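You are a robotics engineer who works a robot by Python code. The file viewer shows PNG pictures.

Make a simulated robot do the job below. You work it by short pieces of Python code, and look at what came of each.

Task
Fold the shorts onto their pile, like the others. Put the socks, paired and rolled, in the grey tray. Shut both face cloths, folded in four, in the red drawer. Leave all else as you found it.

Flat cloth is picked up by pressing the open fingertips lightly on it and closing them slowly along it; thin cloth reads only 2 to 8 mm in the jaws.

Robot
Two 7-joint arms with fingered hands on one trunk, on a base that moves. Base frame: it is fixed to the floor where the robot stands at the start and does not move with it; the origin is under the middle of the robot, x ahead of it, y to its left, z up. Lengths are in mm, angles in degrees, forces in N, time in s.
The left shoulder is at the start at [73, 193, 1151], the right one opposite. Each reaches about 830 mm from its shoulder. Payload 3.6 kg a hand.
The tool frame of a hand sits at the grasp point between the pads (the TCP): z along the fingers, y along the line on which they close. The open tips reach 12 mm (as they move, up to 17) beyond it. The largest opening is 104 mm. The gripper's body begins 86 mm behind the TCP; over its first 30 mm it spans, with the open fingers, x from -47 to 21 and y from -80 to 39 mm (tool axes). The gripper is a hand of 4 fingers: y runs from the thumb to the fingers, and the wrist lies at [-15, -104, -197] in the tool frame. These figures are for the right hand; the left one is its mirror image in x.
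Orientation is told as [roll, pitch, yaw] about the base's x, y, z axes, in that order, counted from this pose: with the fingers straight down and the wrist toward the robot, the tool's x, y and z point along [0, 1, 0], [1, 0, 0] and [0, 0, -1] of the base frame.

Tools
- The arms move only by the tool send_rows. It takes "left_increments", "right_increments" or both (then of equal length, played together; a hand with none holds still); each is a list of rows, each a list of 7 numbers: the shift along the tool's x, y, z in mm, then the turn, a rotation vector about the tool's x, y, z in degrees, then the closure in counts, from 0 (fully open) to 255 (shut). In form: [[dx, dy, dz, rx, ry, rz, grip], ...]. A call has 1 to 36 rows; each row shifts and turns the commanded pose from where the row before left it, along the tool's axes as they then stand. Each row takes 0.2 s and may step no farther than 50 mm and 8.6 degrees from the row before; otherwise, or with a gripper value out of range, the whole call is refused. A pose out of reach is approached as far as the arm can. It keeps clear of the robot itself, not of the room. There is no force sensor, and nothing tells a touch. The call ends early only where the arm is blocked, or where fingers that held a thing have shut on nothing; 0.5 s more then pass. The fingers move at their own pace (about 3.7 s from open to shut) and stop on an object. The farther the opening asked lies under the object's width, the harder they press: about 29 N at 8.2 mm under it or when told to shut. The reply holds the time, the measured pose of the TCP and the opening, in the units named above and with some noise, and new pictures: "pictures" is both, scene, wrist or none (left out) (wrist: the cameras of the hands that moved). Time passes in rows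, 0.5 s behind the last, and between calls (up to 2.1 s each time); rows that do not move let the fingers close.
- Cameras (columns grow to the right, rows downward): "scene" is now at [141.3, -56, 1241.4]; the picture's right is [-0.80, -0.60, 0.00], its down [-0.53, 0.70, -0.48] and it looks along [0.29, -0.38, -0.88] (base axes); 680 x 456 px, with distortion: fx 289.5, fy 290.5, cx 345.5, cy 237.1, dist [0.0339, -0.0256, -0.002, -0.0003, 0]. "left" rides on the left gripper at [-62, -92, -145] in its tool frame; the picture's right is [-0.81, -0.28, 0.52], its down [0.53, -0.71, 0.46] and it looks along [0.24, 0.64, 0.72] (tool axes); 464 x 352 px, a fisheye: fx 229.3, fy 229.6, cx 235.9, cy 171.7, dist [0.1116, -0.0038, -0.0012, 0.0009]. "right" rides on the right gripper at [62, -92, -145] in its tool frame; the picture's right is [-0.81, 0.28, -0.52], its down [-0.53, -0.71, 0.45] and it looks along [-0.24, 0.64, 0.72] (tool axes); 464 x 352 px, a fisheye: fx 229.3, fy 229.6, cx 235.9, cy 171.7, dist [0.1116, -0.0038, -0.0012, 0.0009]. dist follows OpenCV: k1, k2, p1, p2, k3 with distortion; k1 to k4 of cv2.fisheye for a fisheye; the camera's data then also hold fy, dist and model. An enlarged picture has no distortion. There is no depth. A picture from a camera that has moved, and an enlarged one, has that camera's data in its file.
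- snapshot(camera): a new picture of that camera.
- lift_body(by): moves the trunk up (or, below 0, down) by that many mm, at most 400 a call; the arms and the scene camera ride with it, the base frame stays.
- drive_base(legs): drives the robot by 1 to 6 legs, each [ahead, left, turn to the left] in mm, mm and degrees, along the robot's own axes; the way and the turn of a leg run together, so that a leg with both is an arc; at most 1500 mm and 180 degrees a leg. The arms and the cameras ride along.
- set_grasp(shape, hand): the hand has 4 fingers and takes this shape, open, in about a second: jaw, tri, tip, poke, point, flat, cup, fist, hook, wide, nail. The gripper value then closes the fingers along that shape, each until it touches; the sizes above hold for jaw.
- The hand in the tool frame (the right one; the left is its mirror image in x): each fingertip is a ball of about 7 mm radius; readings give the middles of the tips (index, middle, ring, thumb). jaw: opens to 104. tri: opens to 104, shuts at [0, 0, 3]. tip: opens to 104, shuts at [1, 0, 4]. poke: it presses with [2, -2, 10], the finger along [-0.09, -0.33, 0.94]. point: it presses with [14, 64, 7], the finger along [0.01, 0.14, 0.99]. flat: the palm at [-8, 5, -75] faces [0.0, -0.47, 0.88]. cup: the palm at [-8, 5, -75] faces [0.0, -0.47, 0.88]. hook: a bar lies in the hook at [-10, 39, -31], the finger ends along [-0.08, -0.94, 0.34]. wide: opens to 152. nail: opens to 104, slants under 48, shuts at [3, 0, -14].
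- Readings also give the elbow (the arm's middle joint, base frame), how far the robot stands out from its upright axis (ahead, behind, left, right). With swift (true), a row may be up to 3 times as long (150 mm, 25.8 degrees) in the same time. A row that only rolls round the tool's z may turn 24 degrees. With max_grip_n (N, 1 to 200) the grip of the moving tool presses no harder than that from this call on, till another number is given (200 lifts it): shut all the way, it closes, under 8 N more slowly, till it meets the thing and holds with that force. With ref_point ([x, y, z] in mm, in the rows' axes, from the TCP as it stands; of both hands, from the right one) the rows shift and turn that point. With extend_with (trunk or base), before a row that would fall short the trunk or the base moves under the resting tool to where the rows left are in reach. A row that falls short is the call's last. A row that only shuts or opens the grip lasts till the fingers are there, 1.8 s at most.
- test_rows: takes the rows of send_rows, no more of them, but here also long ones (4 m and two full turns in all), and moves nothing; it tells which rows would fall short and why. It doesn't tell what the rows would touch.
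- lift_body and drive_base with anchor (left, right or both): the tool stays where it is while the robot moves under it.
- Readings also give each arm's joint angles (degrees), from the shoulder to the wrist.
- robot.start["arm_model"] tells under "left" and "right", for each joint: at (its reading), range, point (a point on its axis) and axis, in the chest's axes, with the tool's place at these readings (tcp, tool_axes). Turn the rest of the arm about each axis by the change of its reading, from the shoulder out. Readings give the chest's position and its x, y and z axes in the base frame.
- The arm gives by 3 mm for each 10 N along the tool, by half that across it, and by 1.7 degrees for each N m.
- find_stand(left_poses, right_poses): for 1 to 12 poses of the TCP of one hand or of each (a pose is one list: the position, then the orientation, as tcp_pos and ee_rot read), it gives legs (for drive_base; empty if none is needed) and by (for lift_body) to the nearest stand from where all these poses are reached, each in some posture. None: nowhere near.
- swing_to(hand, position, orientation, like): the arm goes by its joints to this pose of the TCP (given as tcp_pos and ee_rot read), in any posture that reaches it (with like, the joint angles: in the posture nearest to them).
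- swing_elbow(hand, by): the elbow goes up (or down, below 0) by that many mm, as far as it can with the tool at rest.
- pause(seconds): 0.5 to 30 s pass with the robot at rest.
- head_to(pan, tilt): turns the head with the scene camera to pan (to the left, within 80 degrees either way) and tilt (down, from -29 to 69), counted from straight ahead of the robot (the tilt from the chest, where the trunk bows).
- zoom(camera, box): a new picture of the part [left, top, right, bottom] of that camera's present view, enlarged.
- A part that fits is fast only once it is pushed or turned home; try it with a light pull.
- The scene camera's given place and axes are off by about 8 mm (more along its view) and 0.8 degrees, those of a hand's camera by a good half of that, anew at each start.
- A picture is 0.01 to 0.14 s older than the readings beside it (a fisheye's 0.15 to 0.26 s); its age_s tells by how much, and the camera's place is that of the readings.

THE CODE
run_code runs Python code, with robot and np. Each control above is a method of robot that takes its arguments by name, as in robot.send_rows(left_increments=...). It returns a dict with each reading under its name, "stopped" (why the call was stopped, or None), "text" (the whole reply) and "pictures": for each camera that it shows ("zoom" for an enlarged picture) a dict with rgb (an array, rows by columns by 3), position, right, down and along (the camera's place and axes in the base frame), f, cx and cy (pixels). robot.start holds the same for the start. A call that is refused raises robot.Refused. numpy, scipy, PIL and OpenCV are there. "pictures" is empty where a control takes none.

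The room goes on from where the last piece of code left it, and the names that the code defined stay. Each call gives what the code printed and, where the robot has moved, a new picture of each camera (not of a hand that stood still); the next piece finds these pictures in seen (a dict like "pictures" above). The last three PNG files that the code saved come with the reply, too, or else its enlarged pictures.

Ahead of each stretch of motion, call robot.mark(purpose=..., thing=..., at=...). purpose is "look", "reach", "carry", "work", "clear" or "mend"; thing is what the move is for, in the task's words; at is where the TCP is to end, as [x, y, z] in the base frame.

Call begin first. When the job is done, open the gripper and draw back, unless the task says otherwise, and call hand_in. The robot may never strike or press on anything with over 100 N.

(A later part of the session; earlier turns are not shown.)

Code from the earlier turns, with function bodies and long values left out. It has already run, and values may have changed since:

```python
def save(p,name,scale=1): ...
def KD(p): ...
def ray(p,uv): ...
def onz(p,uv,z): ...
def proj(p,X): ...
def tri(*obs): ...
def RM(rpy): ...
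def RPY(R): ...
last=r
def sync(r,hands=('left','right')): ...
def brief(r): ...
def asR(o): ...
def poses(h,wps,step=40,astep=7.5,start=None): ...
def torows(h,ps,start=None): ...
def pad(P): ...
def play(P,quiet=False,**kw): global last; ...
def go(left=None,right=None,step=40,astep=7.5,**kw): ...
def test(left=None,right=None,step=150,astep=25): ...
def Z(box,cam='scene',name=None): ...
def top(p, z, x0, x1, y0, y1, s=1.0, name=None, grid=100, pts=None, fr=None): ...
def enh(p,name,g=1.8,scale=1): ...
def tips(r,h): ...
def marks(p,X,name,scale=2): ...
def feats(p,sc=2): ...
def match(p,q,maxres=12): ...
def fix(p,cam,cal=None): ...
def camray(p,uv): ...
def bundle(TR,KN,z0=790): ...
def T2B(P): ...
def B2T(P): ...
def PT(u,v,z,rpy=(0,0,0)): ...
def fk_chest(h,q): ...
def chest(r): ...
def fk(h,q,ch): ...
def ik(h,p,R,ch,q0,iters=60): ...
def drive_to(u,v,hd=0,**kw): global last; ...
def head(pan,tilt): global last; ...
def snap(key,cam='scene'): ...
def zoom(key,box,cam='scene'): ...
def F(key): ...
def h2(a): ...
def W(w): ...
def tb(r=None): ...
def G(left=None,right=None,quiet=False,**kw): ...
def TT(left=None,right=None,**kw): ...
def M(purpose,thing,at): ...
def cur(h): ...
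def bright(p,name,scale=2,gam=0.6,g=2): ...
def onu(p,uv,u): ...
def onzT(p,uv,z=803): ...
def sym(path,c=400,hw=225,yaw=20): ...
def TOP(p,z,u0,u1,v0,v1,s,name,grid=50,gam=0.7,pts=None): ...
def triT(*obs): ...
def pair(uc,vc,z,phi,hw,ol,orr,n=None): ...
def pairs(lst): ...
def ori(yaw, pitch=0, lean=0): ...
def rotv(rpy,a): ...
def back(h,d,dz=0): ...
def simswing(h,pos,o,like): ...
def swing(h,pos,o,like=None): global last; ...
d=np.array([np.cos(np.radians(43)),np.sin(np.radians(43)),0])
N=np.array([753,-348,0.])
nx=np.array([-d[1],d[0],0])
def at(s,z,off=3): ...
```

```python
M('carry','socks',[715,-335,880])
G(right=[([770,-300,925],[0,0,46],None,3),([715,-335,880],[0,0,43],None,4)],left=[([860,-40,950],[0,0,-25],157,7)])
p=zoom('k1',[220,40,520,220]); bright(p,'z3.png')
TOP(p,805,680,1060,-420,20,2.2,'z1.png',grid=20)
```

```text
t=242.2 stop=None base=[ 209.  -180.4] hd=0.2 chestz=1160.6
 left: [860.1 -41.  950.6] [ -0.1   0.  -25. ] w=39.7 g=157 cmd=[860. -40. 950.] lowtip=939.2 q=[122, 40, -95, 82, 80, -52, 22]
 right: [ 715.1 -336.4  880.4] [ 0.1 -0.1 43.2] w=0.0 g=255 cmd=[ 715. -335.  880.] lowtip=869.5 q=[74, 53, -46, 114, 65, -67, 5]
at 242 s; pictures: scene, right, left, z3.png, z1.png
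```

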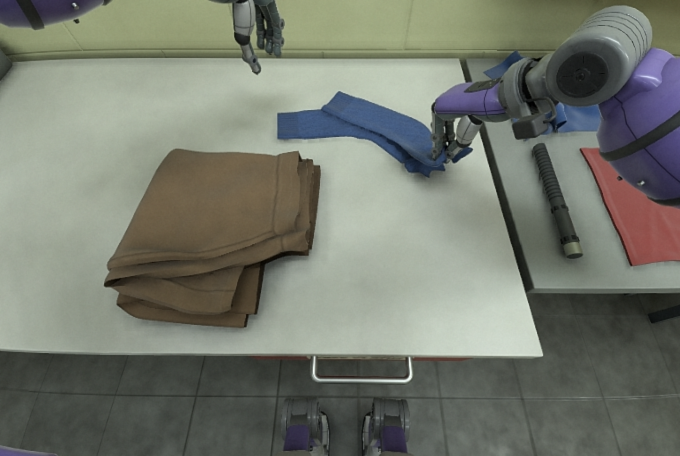

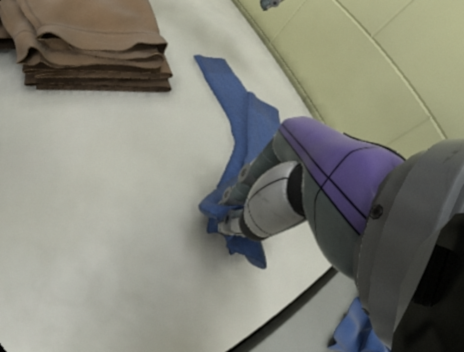

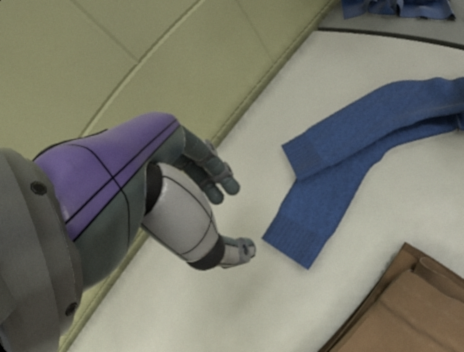

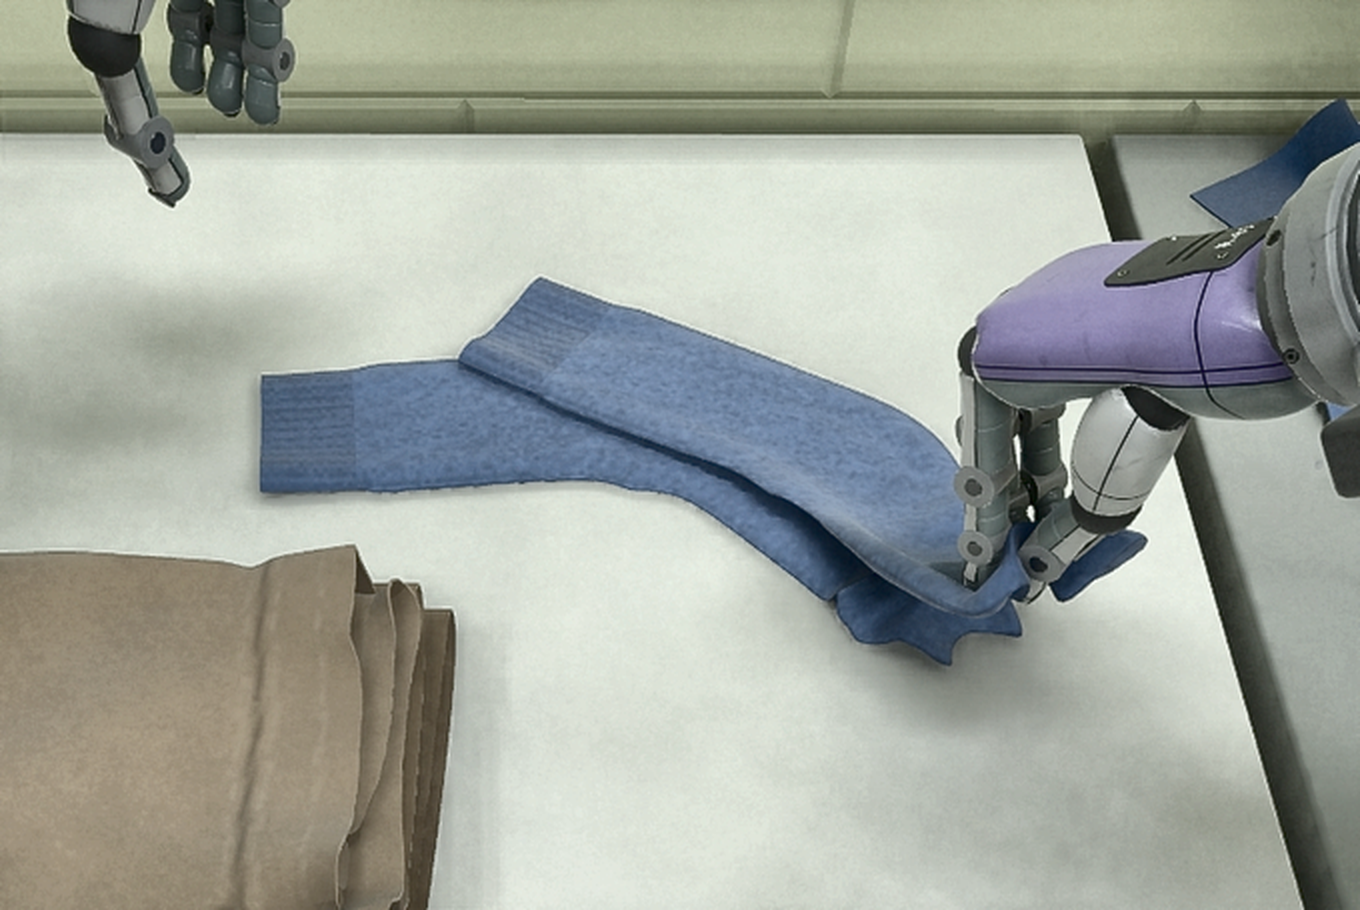

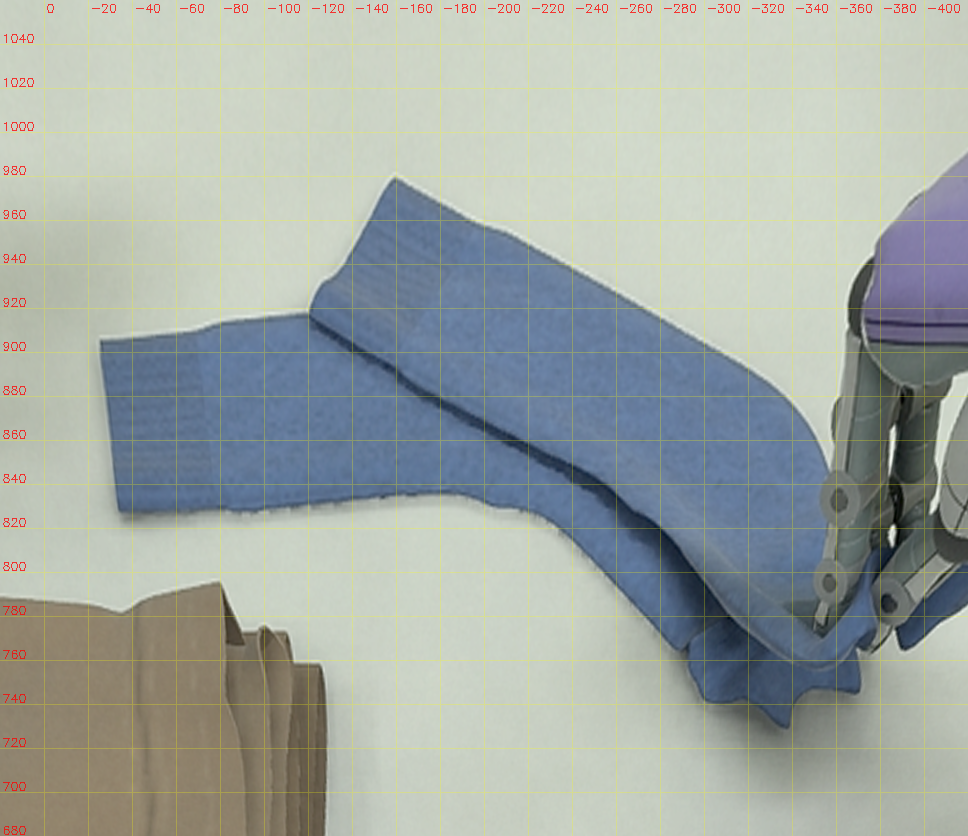

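```python
import inspect
print(last['text'][:1500])
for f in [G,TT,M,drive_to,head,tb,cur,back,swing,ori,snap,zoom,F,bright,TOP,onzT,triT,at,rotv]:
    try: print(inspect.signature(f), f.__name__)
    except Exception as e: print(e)
snap('a')
p=F('a')
TOP(p,803,600,1110,-470,100,2,'z1.png',grid=50)
bright(p,'z2.png',scale=2)
```

```text
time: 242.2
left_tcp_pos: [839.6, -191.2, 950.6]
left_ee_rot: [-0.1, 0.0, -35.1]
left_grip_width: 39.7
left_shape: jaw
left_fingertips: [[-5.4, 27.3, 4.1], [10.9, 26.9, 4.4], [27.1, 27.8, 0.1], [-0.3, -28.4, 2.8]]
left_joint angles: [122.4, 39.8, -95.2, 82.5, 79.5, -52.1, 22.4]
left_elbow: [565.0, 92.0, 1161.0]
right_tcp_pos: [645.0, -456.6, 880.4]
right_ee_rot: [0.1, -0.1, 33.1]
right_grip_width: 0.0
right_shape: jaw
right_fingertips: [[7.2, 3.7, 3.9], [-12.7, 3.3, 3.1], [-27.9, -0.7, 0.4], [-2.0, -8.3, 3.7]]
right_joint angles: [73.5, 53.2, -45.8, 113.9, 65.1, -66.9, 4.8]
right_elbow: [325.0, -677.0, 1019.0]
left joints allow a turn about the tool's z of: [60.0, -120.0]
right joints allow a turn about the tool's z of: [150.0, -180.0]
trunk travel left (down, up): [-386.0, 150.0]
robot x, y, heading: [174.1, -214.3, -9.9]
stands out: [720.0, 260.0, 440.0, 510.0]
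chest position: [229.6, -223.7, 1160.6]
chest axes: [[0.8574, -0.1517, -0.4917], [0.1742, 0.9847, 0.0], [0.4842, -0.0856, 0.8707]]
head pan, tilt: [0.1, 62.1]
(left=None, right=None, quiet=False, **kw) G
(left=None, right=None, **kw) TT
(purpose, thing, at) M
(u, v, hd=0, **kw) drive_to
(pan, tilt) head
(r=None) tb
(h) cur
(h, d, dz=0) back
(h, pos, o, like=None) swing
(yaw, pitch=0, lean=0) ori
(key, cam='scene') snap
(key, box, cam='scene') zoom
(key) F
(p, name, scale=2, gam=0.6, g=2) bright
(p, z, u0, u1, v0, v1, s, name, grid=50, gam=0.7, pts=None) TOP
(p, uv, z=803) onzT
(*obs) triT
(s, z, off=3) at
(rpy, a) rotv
at 242 s; pictures: z1.png, z2.png
```

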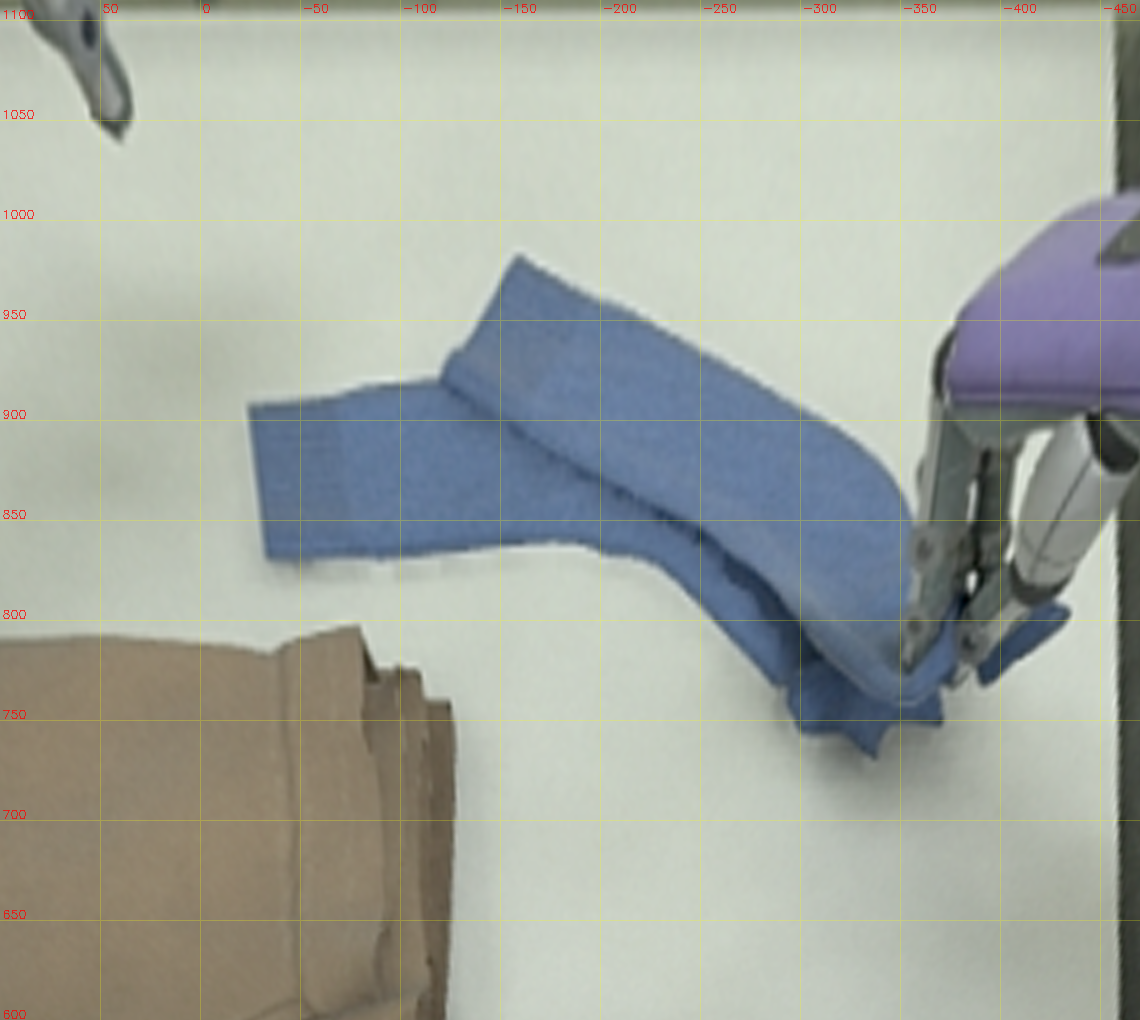

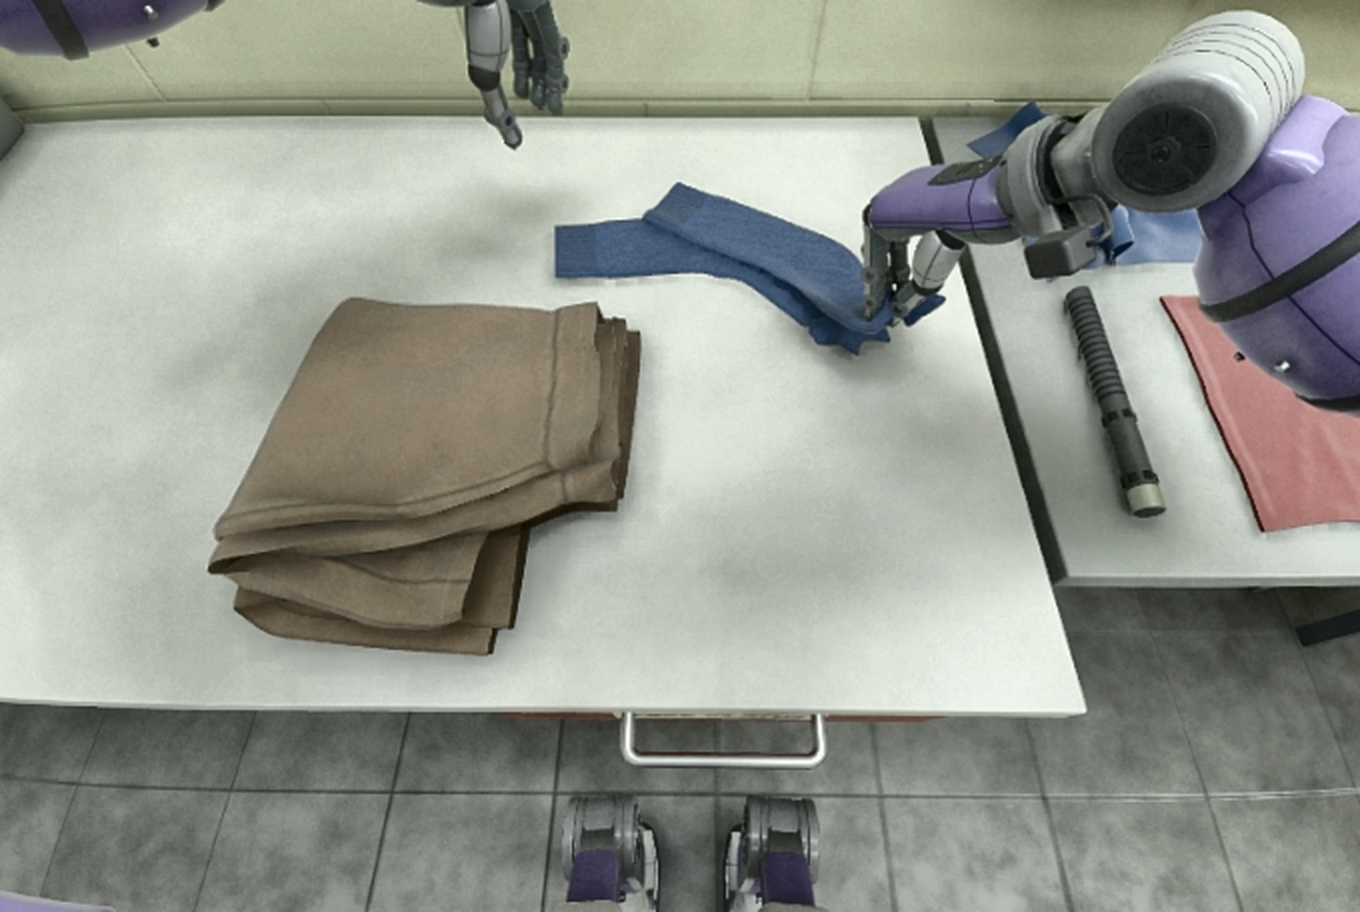

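```python
print(tb(), cur('left'), cur('right'))
t=TT(left=[((939,-162,860),[0,0,-30],175),((939,-162,813),[0,0,-30],175),((939,-162,860),[0,0,-30],255),((867,-55,850),[0,0,3],255),((867,-55,816),[0,0,3],255)])
print(t['text'])
zoom('z',[250,70,480,200]); bright(F('z'),'z1.png',scale=2)
```

```text
t=242.2 stop=None base=[ 209.  -180.4] hd=0.2 chestz=1160.6
 left: [860.1 -41.  950.6] [ -0.1   0.  -25. ] w=39.7 g=157 cmd=[860. -40. 950.] lowtip=939.2 q=[122, 40, -95, 82, 80, -52, 22]
 right: [ 715.1 -336.4  880.4] [ 0.1 -0.1 43.2] w=0.0 g=255 cmd=[ 715. -335.  880.] lowtip=869.5 q=[74, 53, -46, 114, 65, -67, 5]
None [860. -40. 950.] [ 715. -335.  880.]
every row is in reach
every row is in reach
left fingertips at the last pose, as now bent (base frame): [[870.0, -216.0, 812.0], [872.0, -199.0, 812.0], [875.0, -184.0, 816.0], [816.0, -203.0, 813.0]]
at 242 s; pictures: scene, z1.png
```

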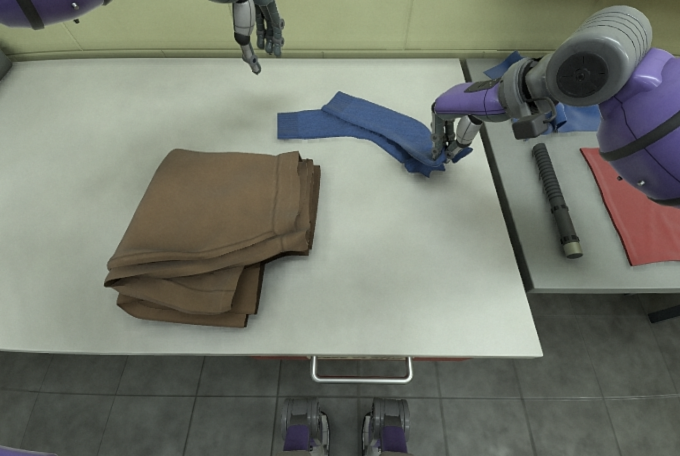

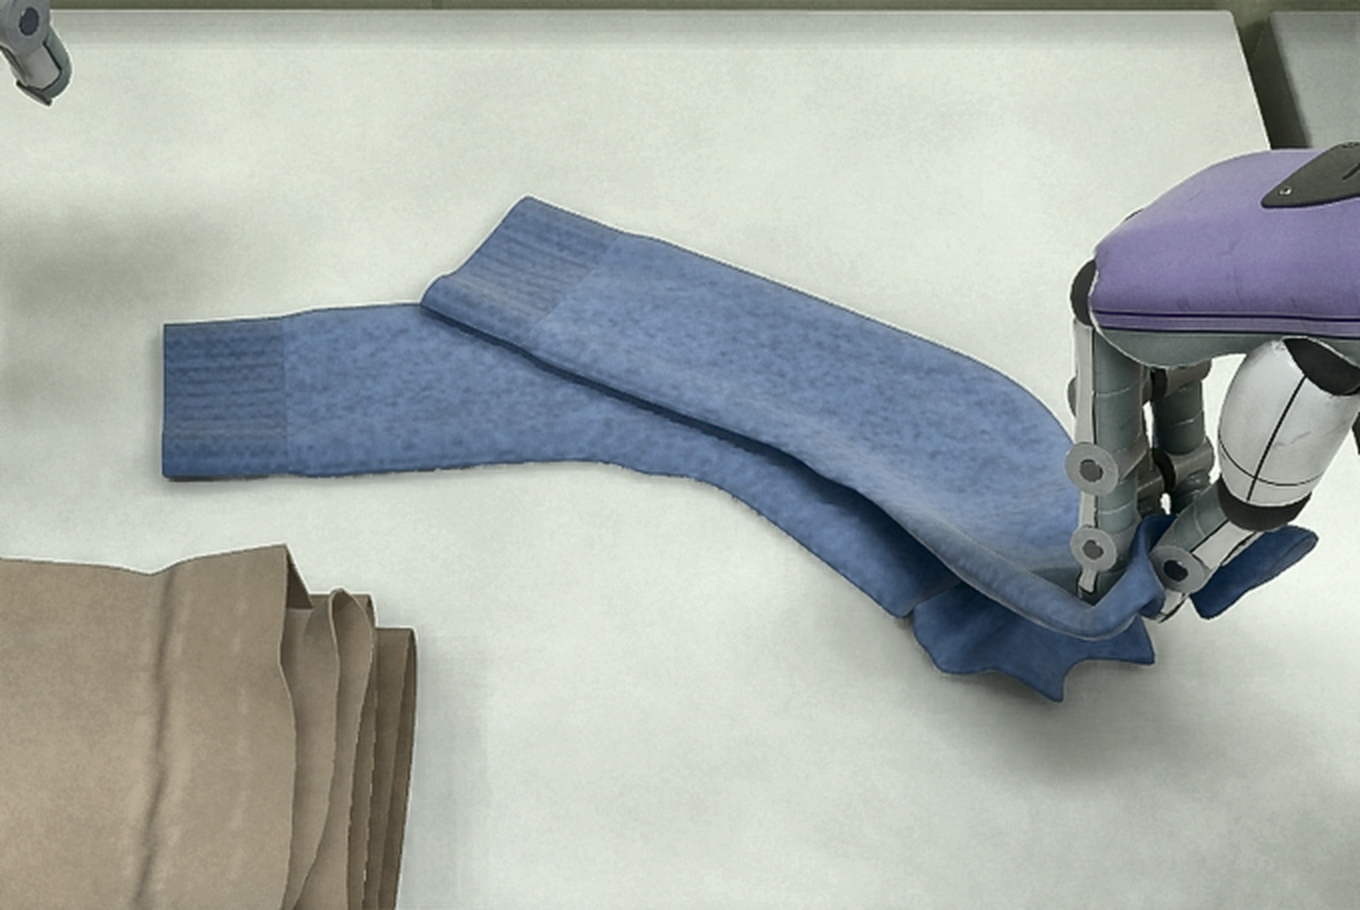

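```python
M('reach','socks',(938,-161,813))
G(left=[((930,-150,865),[0,0,-30],170),((938,-161,835),[0,0,-30],170),((938,-161,813.5),[0,0,-30],170,2)],quiet=True)
tb()
G(left=[(None,None,255,1)],quiet=True)
M('carry','socks',(867,-55,816))
G(left=[((934,-156,850),[0,0,-28],255,2)])
snap('a'); zoom('z',[250,70,480,200]); bright(F('z'),'z1.png',scale=2)
```

```text
t=244.2 stop=None base=[ 209.  -180.4] hd=0.2 chestz=1162.4
 left: [ 937.9 -162.1  814.6] [  0.1  -0.2 -30.1] w=34.5 g=170 cmd=[ 938.  -161.   813.5] lowtip=803.7 q=[105, 0, -88, 23, 89, -41, -10]
 right: [ 714.8 -336.2  881.1] [ 0.2 -0.1 43.2] w=0.0 g=255 cmd=[ 715. -335.  880.] lowtip=870.2 q=[73, 53, -46, 114, 65, -67, 5]
t=247.6 stop=None base=[ 209.  -180.4] hd=0.2 chestz=1162.3
 left: [ 933.7 -156.6  850.1] [  0.4  -0.1 -28.2] w=0.0 g=255 cmd=[ 934. -156.  850.] lowtip=838.2 q=[109, 8, -92, 39, 83, -44, 4]
 right: [ 714.8 -336.3  881. ] [ 0.2 -0.1 43.2] w=0.0 g=255 cmd=[ 715. -335.  880.] lowtip=870.1 q=[73, 53, -46, 114, 65, -67, 5]
at 248 s; pictures: scene, left, z1.png
```

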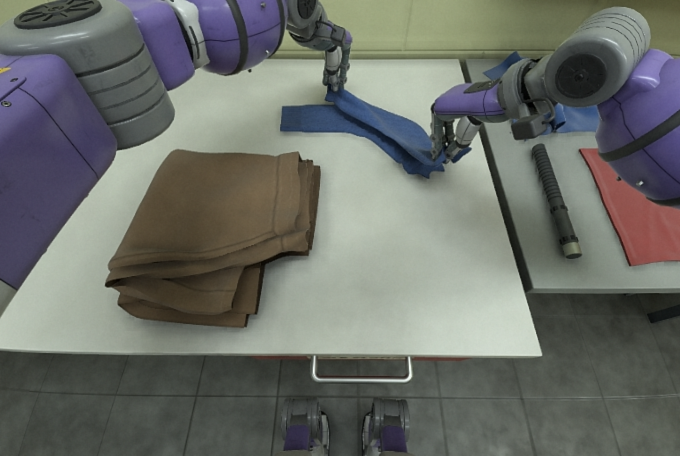

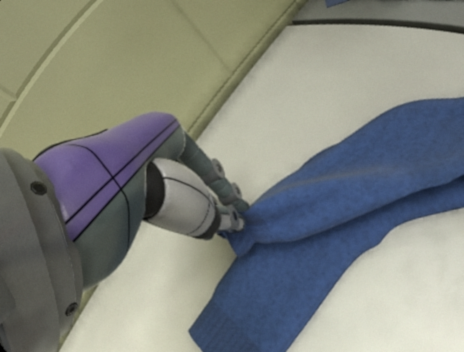

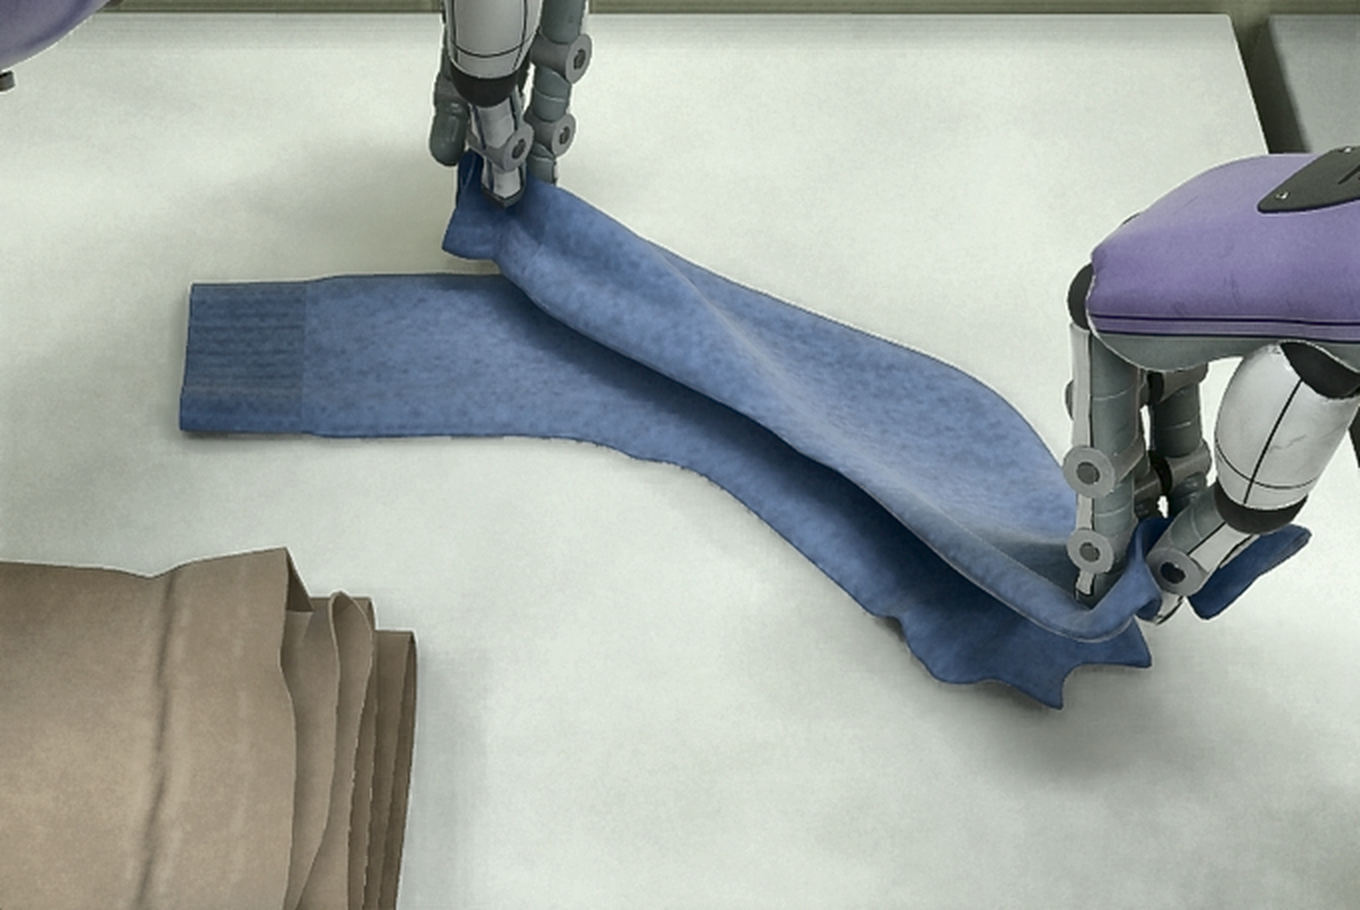

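```python
p=F('z')
for n,uv in dict(cf=(192,285),cn=(180,430),far=(480,274),near1=(540,438),near2=(690,472),near3=(880,613),h1=(1060,708),h2=(1150,665),h0=(935,680),heelU=(990,380)).items():
    print(n,onzT(p,h2(uv),803).round())
TOP(F('a'),803,650,1050,-450,50,2,'z1.png',grid=50)
```

```text
cf [931. -32. 803.]
cn [854. -37. 803.]
far [ 938. -142.  803.]
near1 [ 850. -167.  803.]
near2 [ 834. -221.  803.]
near3 [ 769. -283.  803.]
h1 [ 729. -339.  803.]
h2 [ 747. -371.  803.]
h0 [ 740. -299.  803.]
heelU [ 881. -332.  803.]
at 248 s; pictures: z1.png
```

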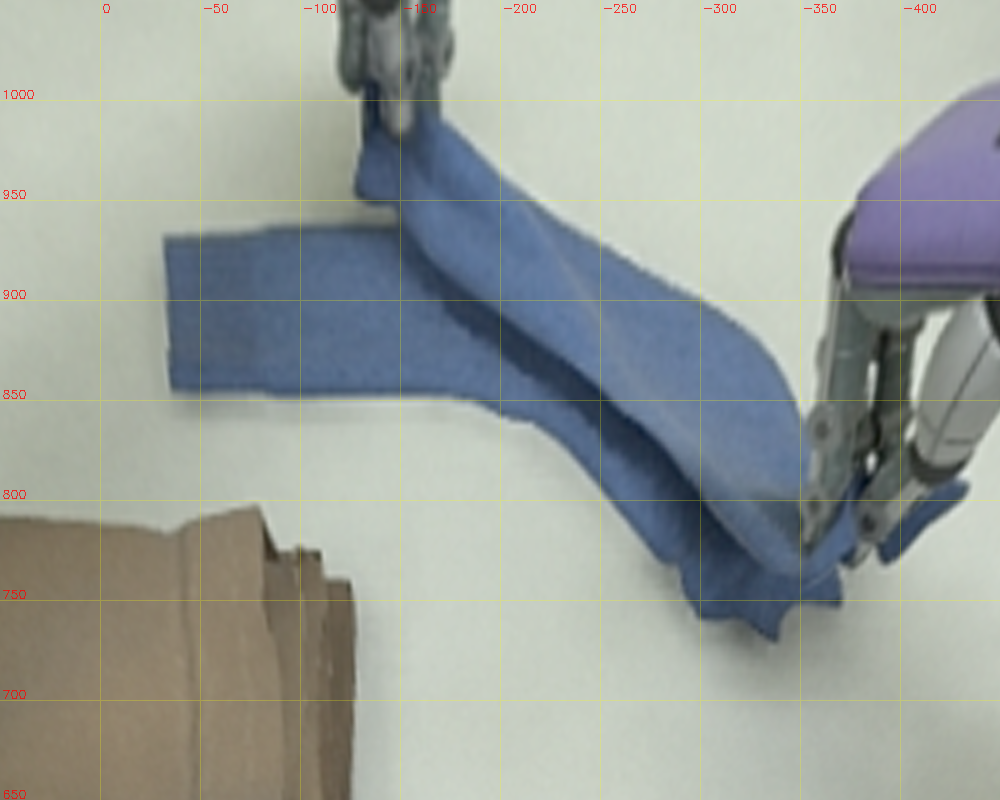

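```python
M('carry','socks',(893,-62,816))
L=[((925,-120,875),[0,0,-15],255,3),((905,-66,862),[0,0,0],255,3),((898,-60,840),[0,0,1],255,2)]
R=[((745,-330,885),[0,0,43],255,3),((785,-322,868),[0,0,45],255,3),((775,-326,845),[0,0,45],255,2)]
print(TT(L,R)['text'][:200])
G(L,R)
snap('a'); zoom('z',[250,70,480,200]); bright(F('z'),'z1.png',scale=2)
```

```text
every row is in reach
every row is in reach
left fingertips at the last pose, as now bent (base frame): [[878.0, -225.0, 835.0], [880.0, -204.0, 836.0], [877.0, -190.0, 840.0], [870.0, -214.0, 837.0]]
right fingertips at t
t=249.7 stop=None base=[ 209.  -180.4] hd=0.2 chestz=1162.0
 left: [898.1 -60.3 840.3] [0.  0.1 1. ] w=0.0 g=255 cmd=[898. -60. 840.] lowtip=828.4 q=[115, 26, -105, 69, 59, -50, 62]
 right: [ 775.3 -326.9  845.9] [ 0.1 -0.3 44.9] w=0.0 g=255 cmd=[ 775. -326.  845.] lowtip=835.0 q=[76, 43, -48, 96, 65, -64, -7]
at 250 s; pictures: scene, right, left, z1.png
```

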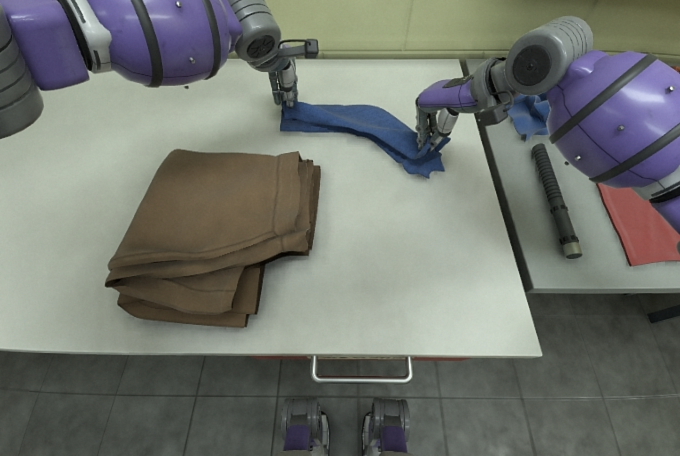

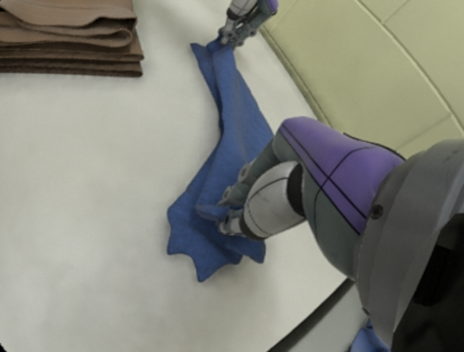

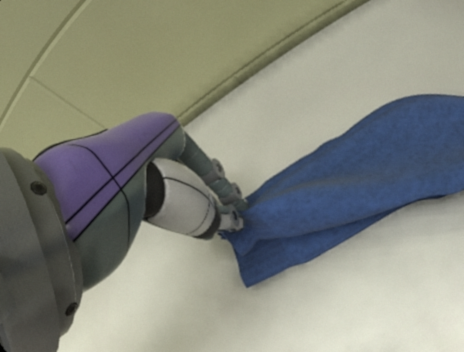

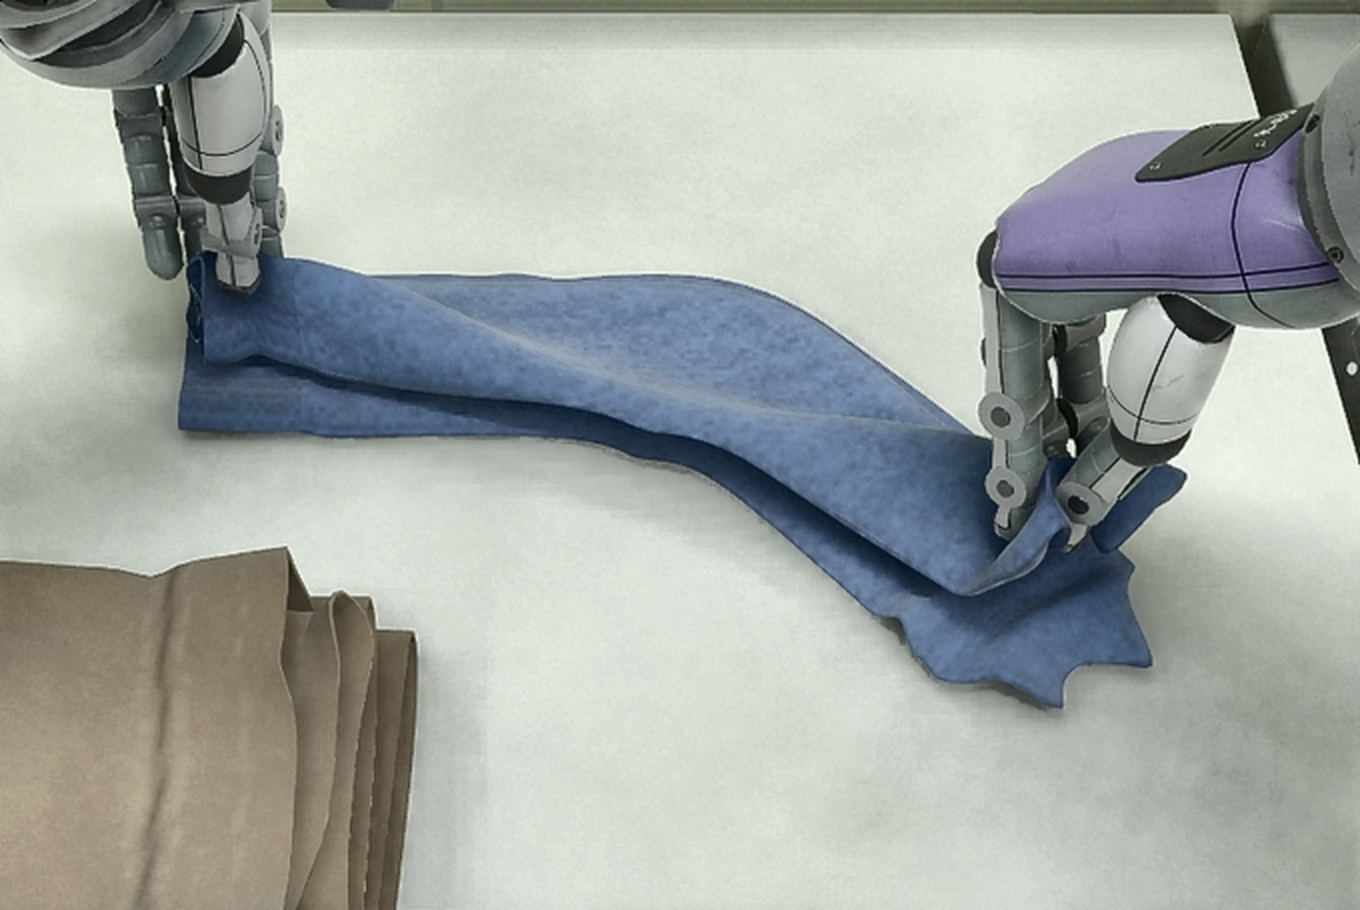

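```python
zoom('zr',[140,150,310,290],'right'); bright(F('zr'),'z1.png',scale=2)
zoom('zs',[380,115,480,190]); bright(F('zs'),'z2.png',scale=2)
```

```text
at 250 s; pictures: z1.png, z2.png
```

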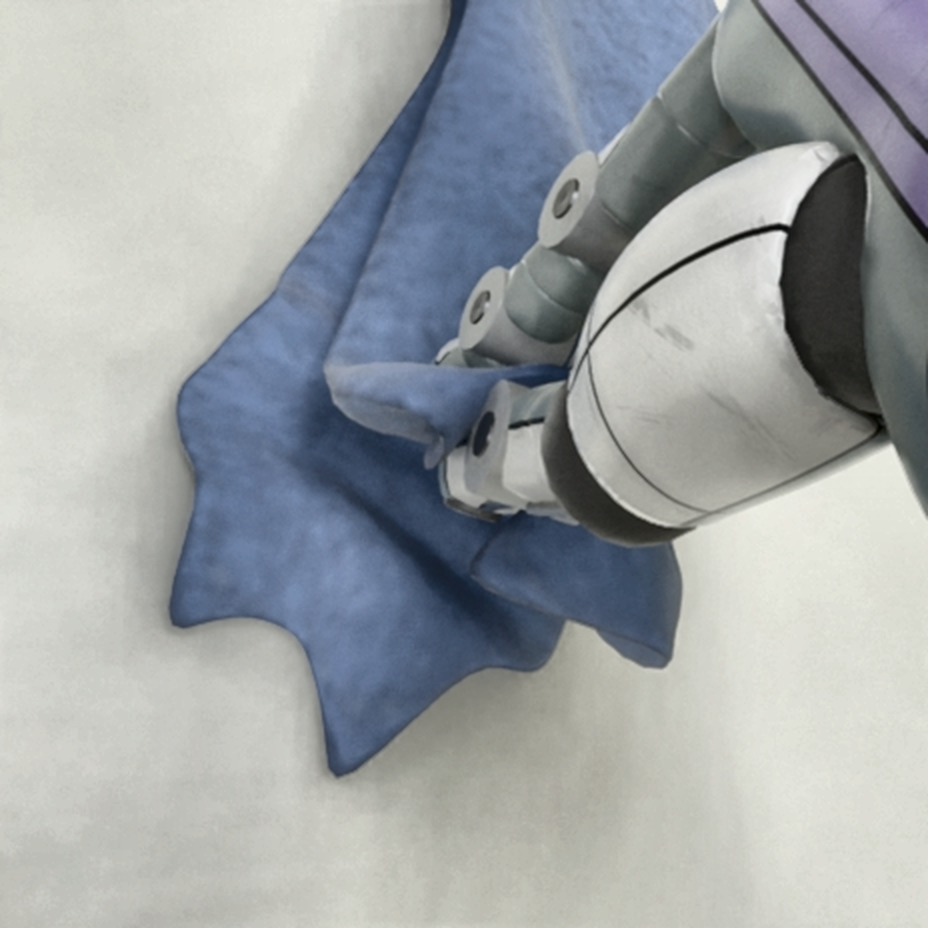

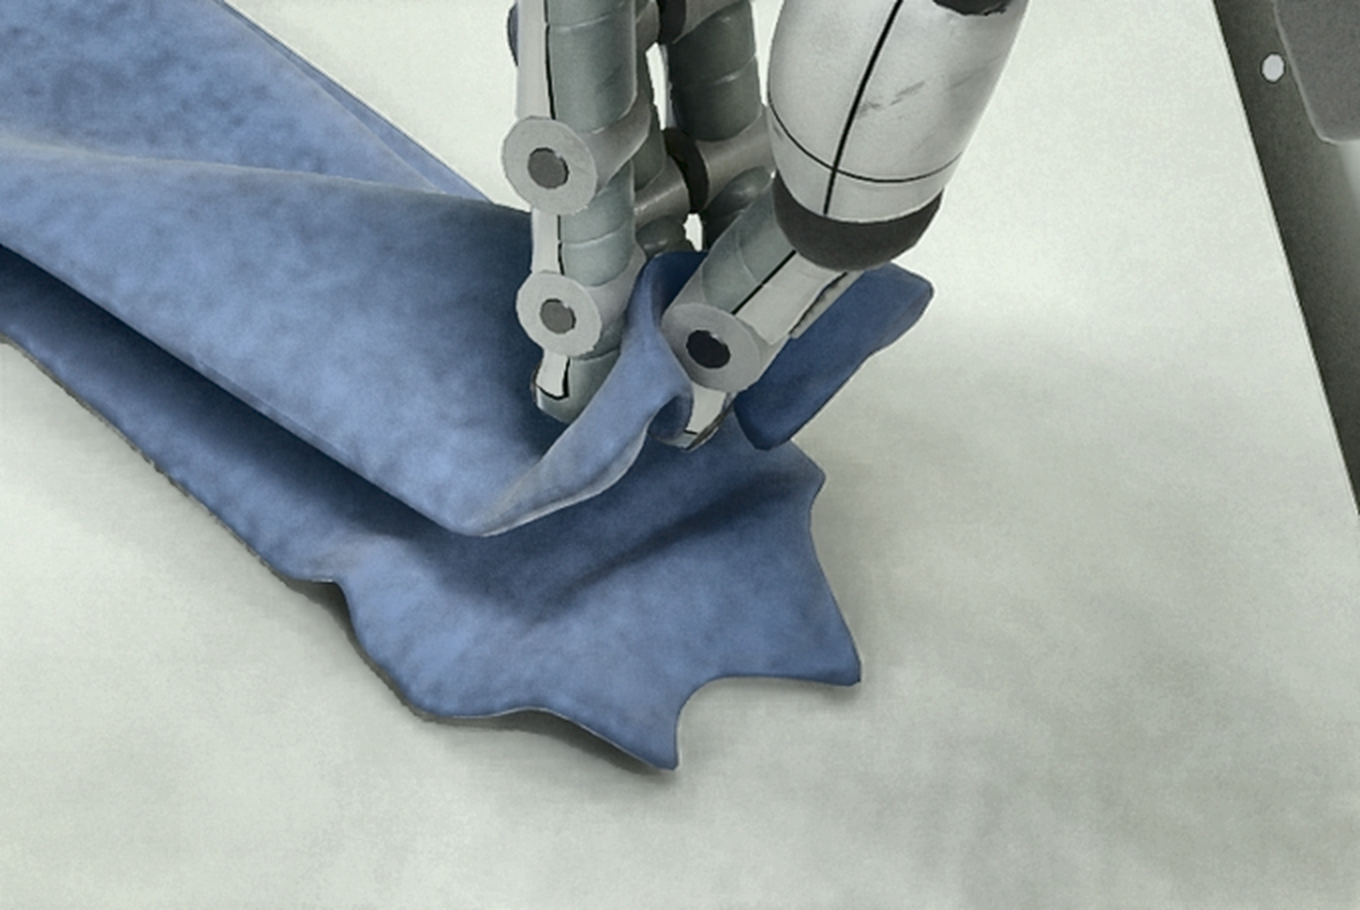

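```python
print(triT(('zs',h2((715,680))),('zr',h2((285,622)))), triT(('zs',h2((860,682))),('zr',h2((342,775)))), triT(('zs',h2((672,770))),('zr',h2((175,625)))))
L=[((891,-60,820),[0,0,1],255,2),((891,-60,819),[0,0,1],165,5)]
R=[((772,-327,824),[0,0,44],255,2),((772,-327,823),[0,0,44],150,5)]
G(L,R,quiet=True)
M('clear','socks',(800,40,960))
L=[((891,-60,860),[0,0,0],150,2),((800,40,960),[0,0,-20],150,4)]
R=[((765,-334,850),[0,0,43],110,2),((755,-343,872),[0,0,43],100,4)]
G(L,R)
snap('a'); zoom('z',[250,70,480,200]); bright(F('z'),'z1.png',scale=2)
zoom('zr',[120,130,330,310],'right'); bright(F('zr'),'z2.png',scale=2)
```

```text
[ 738.5 -342.5  814.7] [2.2, 2.2]
[ 742.  -367.1  809.7] [2.1, 2.1]
[ 724.7 -336.   808.7] [1.5, 1.5]
[ 738.5 -342.5  814.7] [ 742.  -367.1  809.7] [ 724.7 -336.   808.7]
t=254.0 stop=None base=[ 209.1 -180.5] hd=0.2 chestz=1163.1
 left: [800.2  39.2 960.5] [  0.2  -0.1 -20.2] w=43.2 g=150 cmd=[800.  40. 960.] lowtip=949.4 q=[129, 57, -102, 100, 78, -51, 28]
 right: [ 755.  -343.8  872.2] [ 0.4  0.  43.3] w=62.3 g=100 cmd=[ 755. -343.  872.] lowtip=861.0 q=[76, 49, -47, 103, 67, -66, -2]
at 254 s; pictures: scene, right, left, z1.png, z2.png
```

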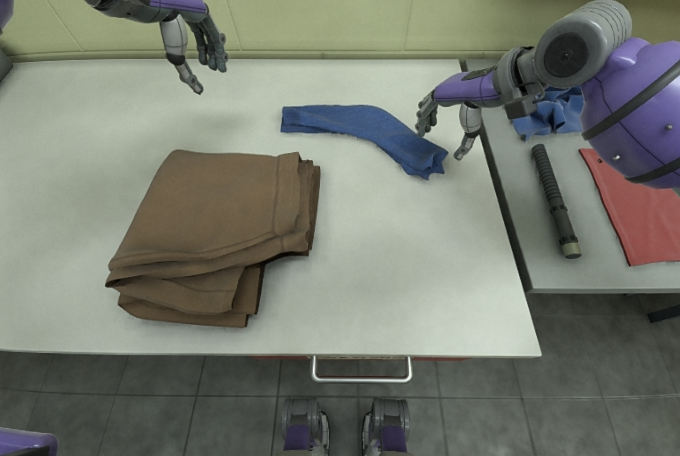

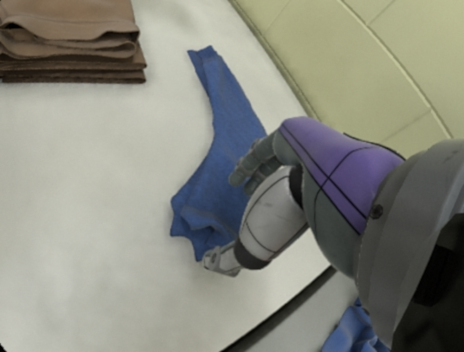

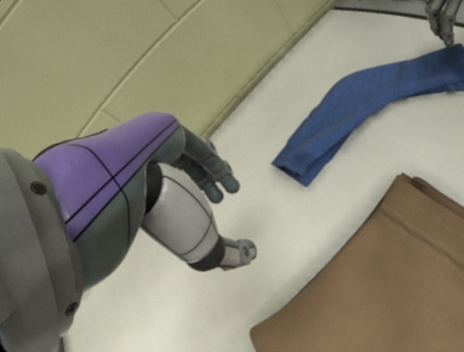

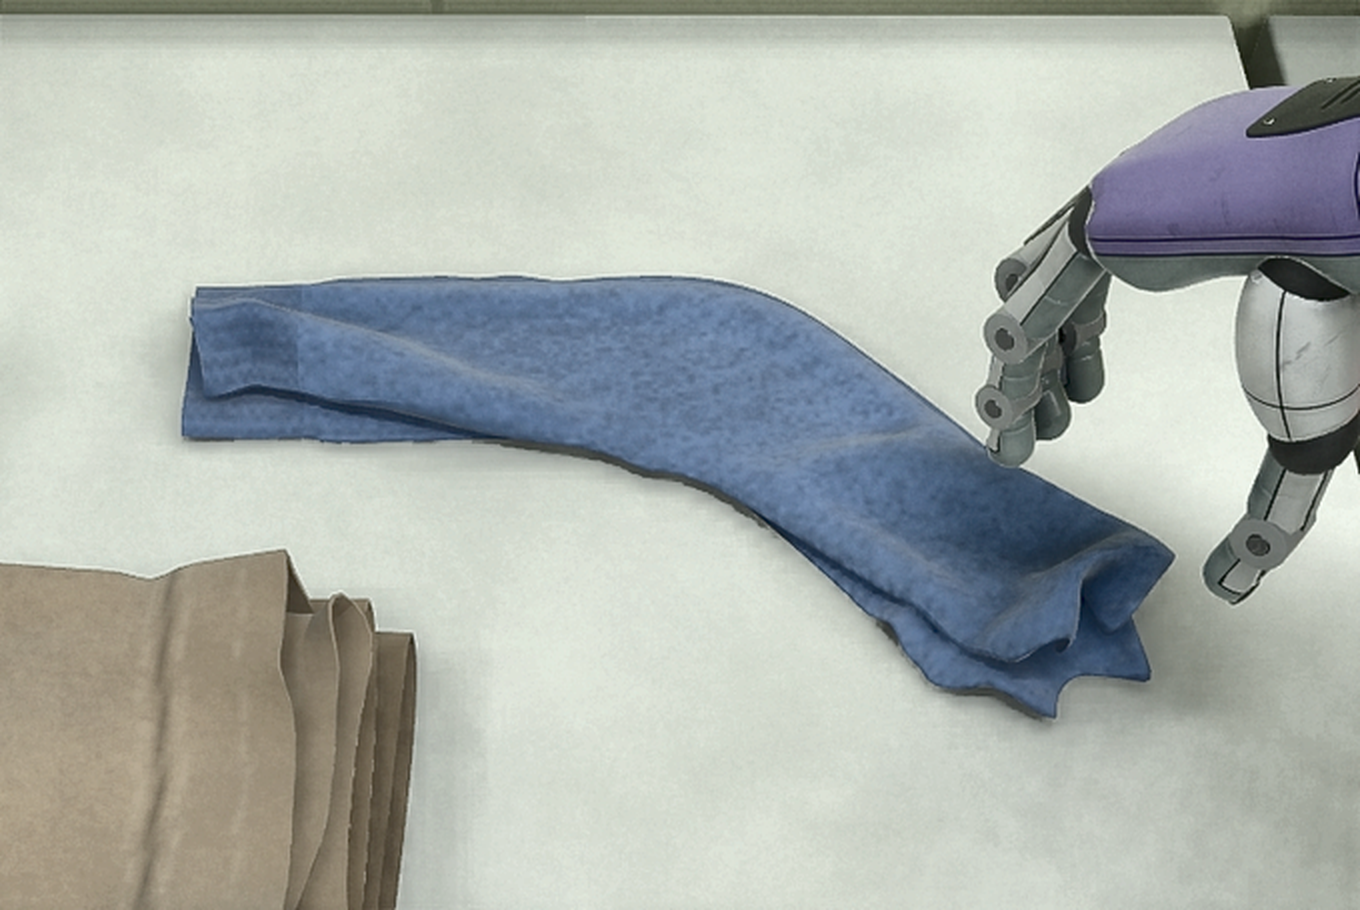

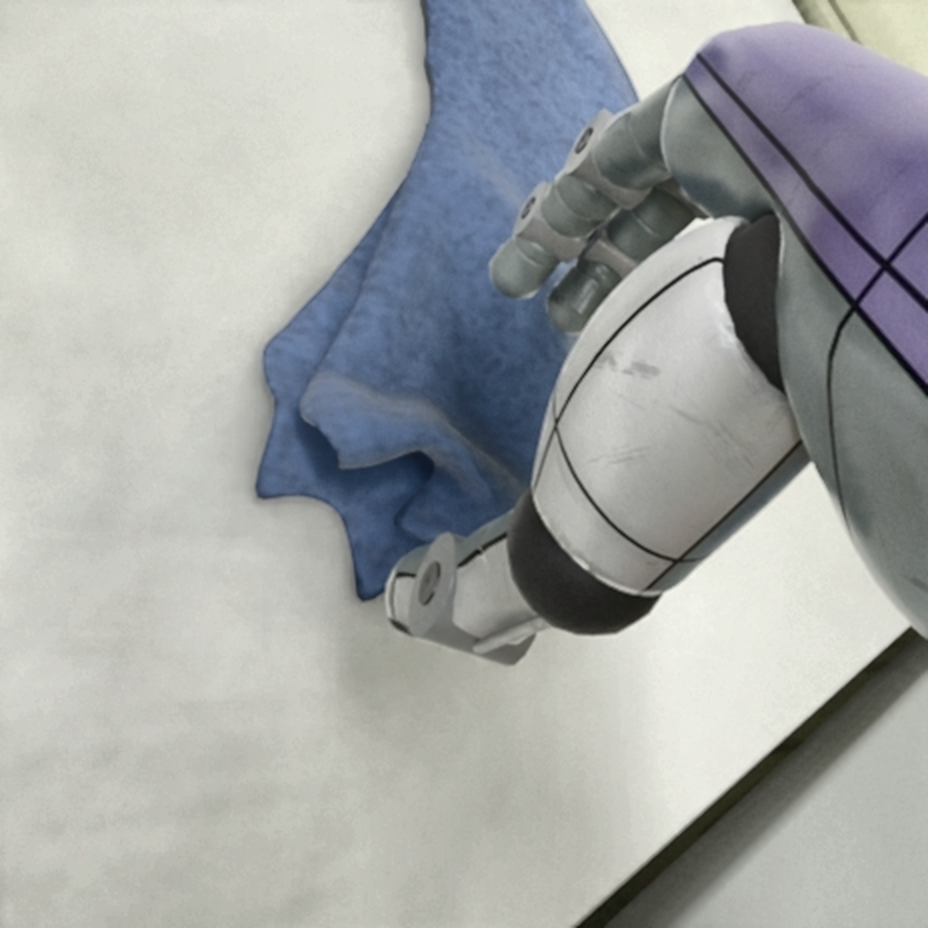

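```python
print(triT(('z',h2((1088,578))),('zr',h2((428,455)))), triT(('z',h2((1075,677))),('zr',h2((330,505)))))
NN=np.array([738.5,-342.5]); ANG=43
def at(s,z,off=-4):
    a=np.radians(ANG); d=np.array([np.cos(a),np.sin(a)]); n=np.array([-d[1],d[0]])
    return (*(NN+s*d+off*n),z)
M('reach','socks',at(12,813))
G(right=[(at(11,835),ori(43,-3),100,1),(at(11,813.3),ori(43,-3),100,2)],quiet=True); tb()
M('work','socks',at(32,813))
G(right=[(at(32,813.3),ori(43,-5),255,10),(None,None,255,1)],quiet=True); tb()
G(right=[(at(42,838),ori(43,-3),255,2)],quiet=True); tb()
snap('a'); zoom('z',[350,90,490,200]); bright(F('z'),'z1.png',scale=2)
zoom('zr',[120,130,330,310],'right'); bright(F('zr'),'z2.png',scale=2)
```

```text
[ 751.3 -341.6  839.8] [0.2, 0.2]
[ 736.1 -342.1  811.8] [1.2, 1.2]
[ 751.3 -341.6  839.8] [ 736.1 -342.1  811.8]
t=254.9 stop=None base=[ 209.  -180.4] hd=0.2 chestz=1163.2
 left: [800.1  39.3 960.5] [  0.2   0.  -20.1] w=43.2 g=150 cmd=[800.  40. 960.] lowtip=949.4 q=[129, 57, -102, 100, 78, -51, 28]
 right: [ 749.2 -338.6  814.6] [-0.  -2.8 43.3] w=62.3 g=100 cmd=[ 749.3 -337.9  813.3] lowtip=802.6 q=[69, 49, -48, 102, 62, -56, -4]
t=257.5 stop=None base=[ 209.  -180.4] hd=0.2 chestz=1163.2
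 left: [800.   39.5 960.5] [  0.2  -0.1 -20.1] w=43.2 g=150 cmd=[800.  40. 960.] lowtip=949.4 q=[129, 57, -102, 100, 78, -51, 28]
 right: [ 764.5 -323.8  815.6] [ 0.4 -5.  43.3] w=0.0 g=255 cmd=[ 764.6 -323.6  813.3] lowtip=802.0 q=[69, 46, -48, 99, 62, -54, -5]
t=258.3 stop=None base=[ 209.  -180.4] hd=0.2 chestz=1163.1
 left: [800.1  39.3 960.5] [  0.2   0.  -20.2] w=43.2 g=150 cmd=[800.  40. 960.] lowtip=949.4 q=[129, 57, -102, 100, 78, -51, 28]
 right: [ 771.2 -317.6  838.6] [ 0.1 -3.2 43.3] w=0.0 g=255 cmd=[ 771.9 -316.8  838. ] lowtip=827.0 q=[73, 44, -48, 99, 62, -60, -4]
at 258 s; pictures: scene, right, z1.png, z2.png
```

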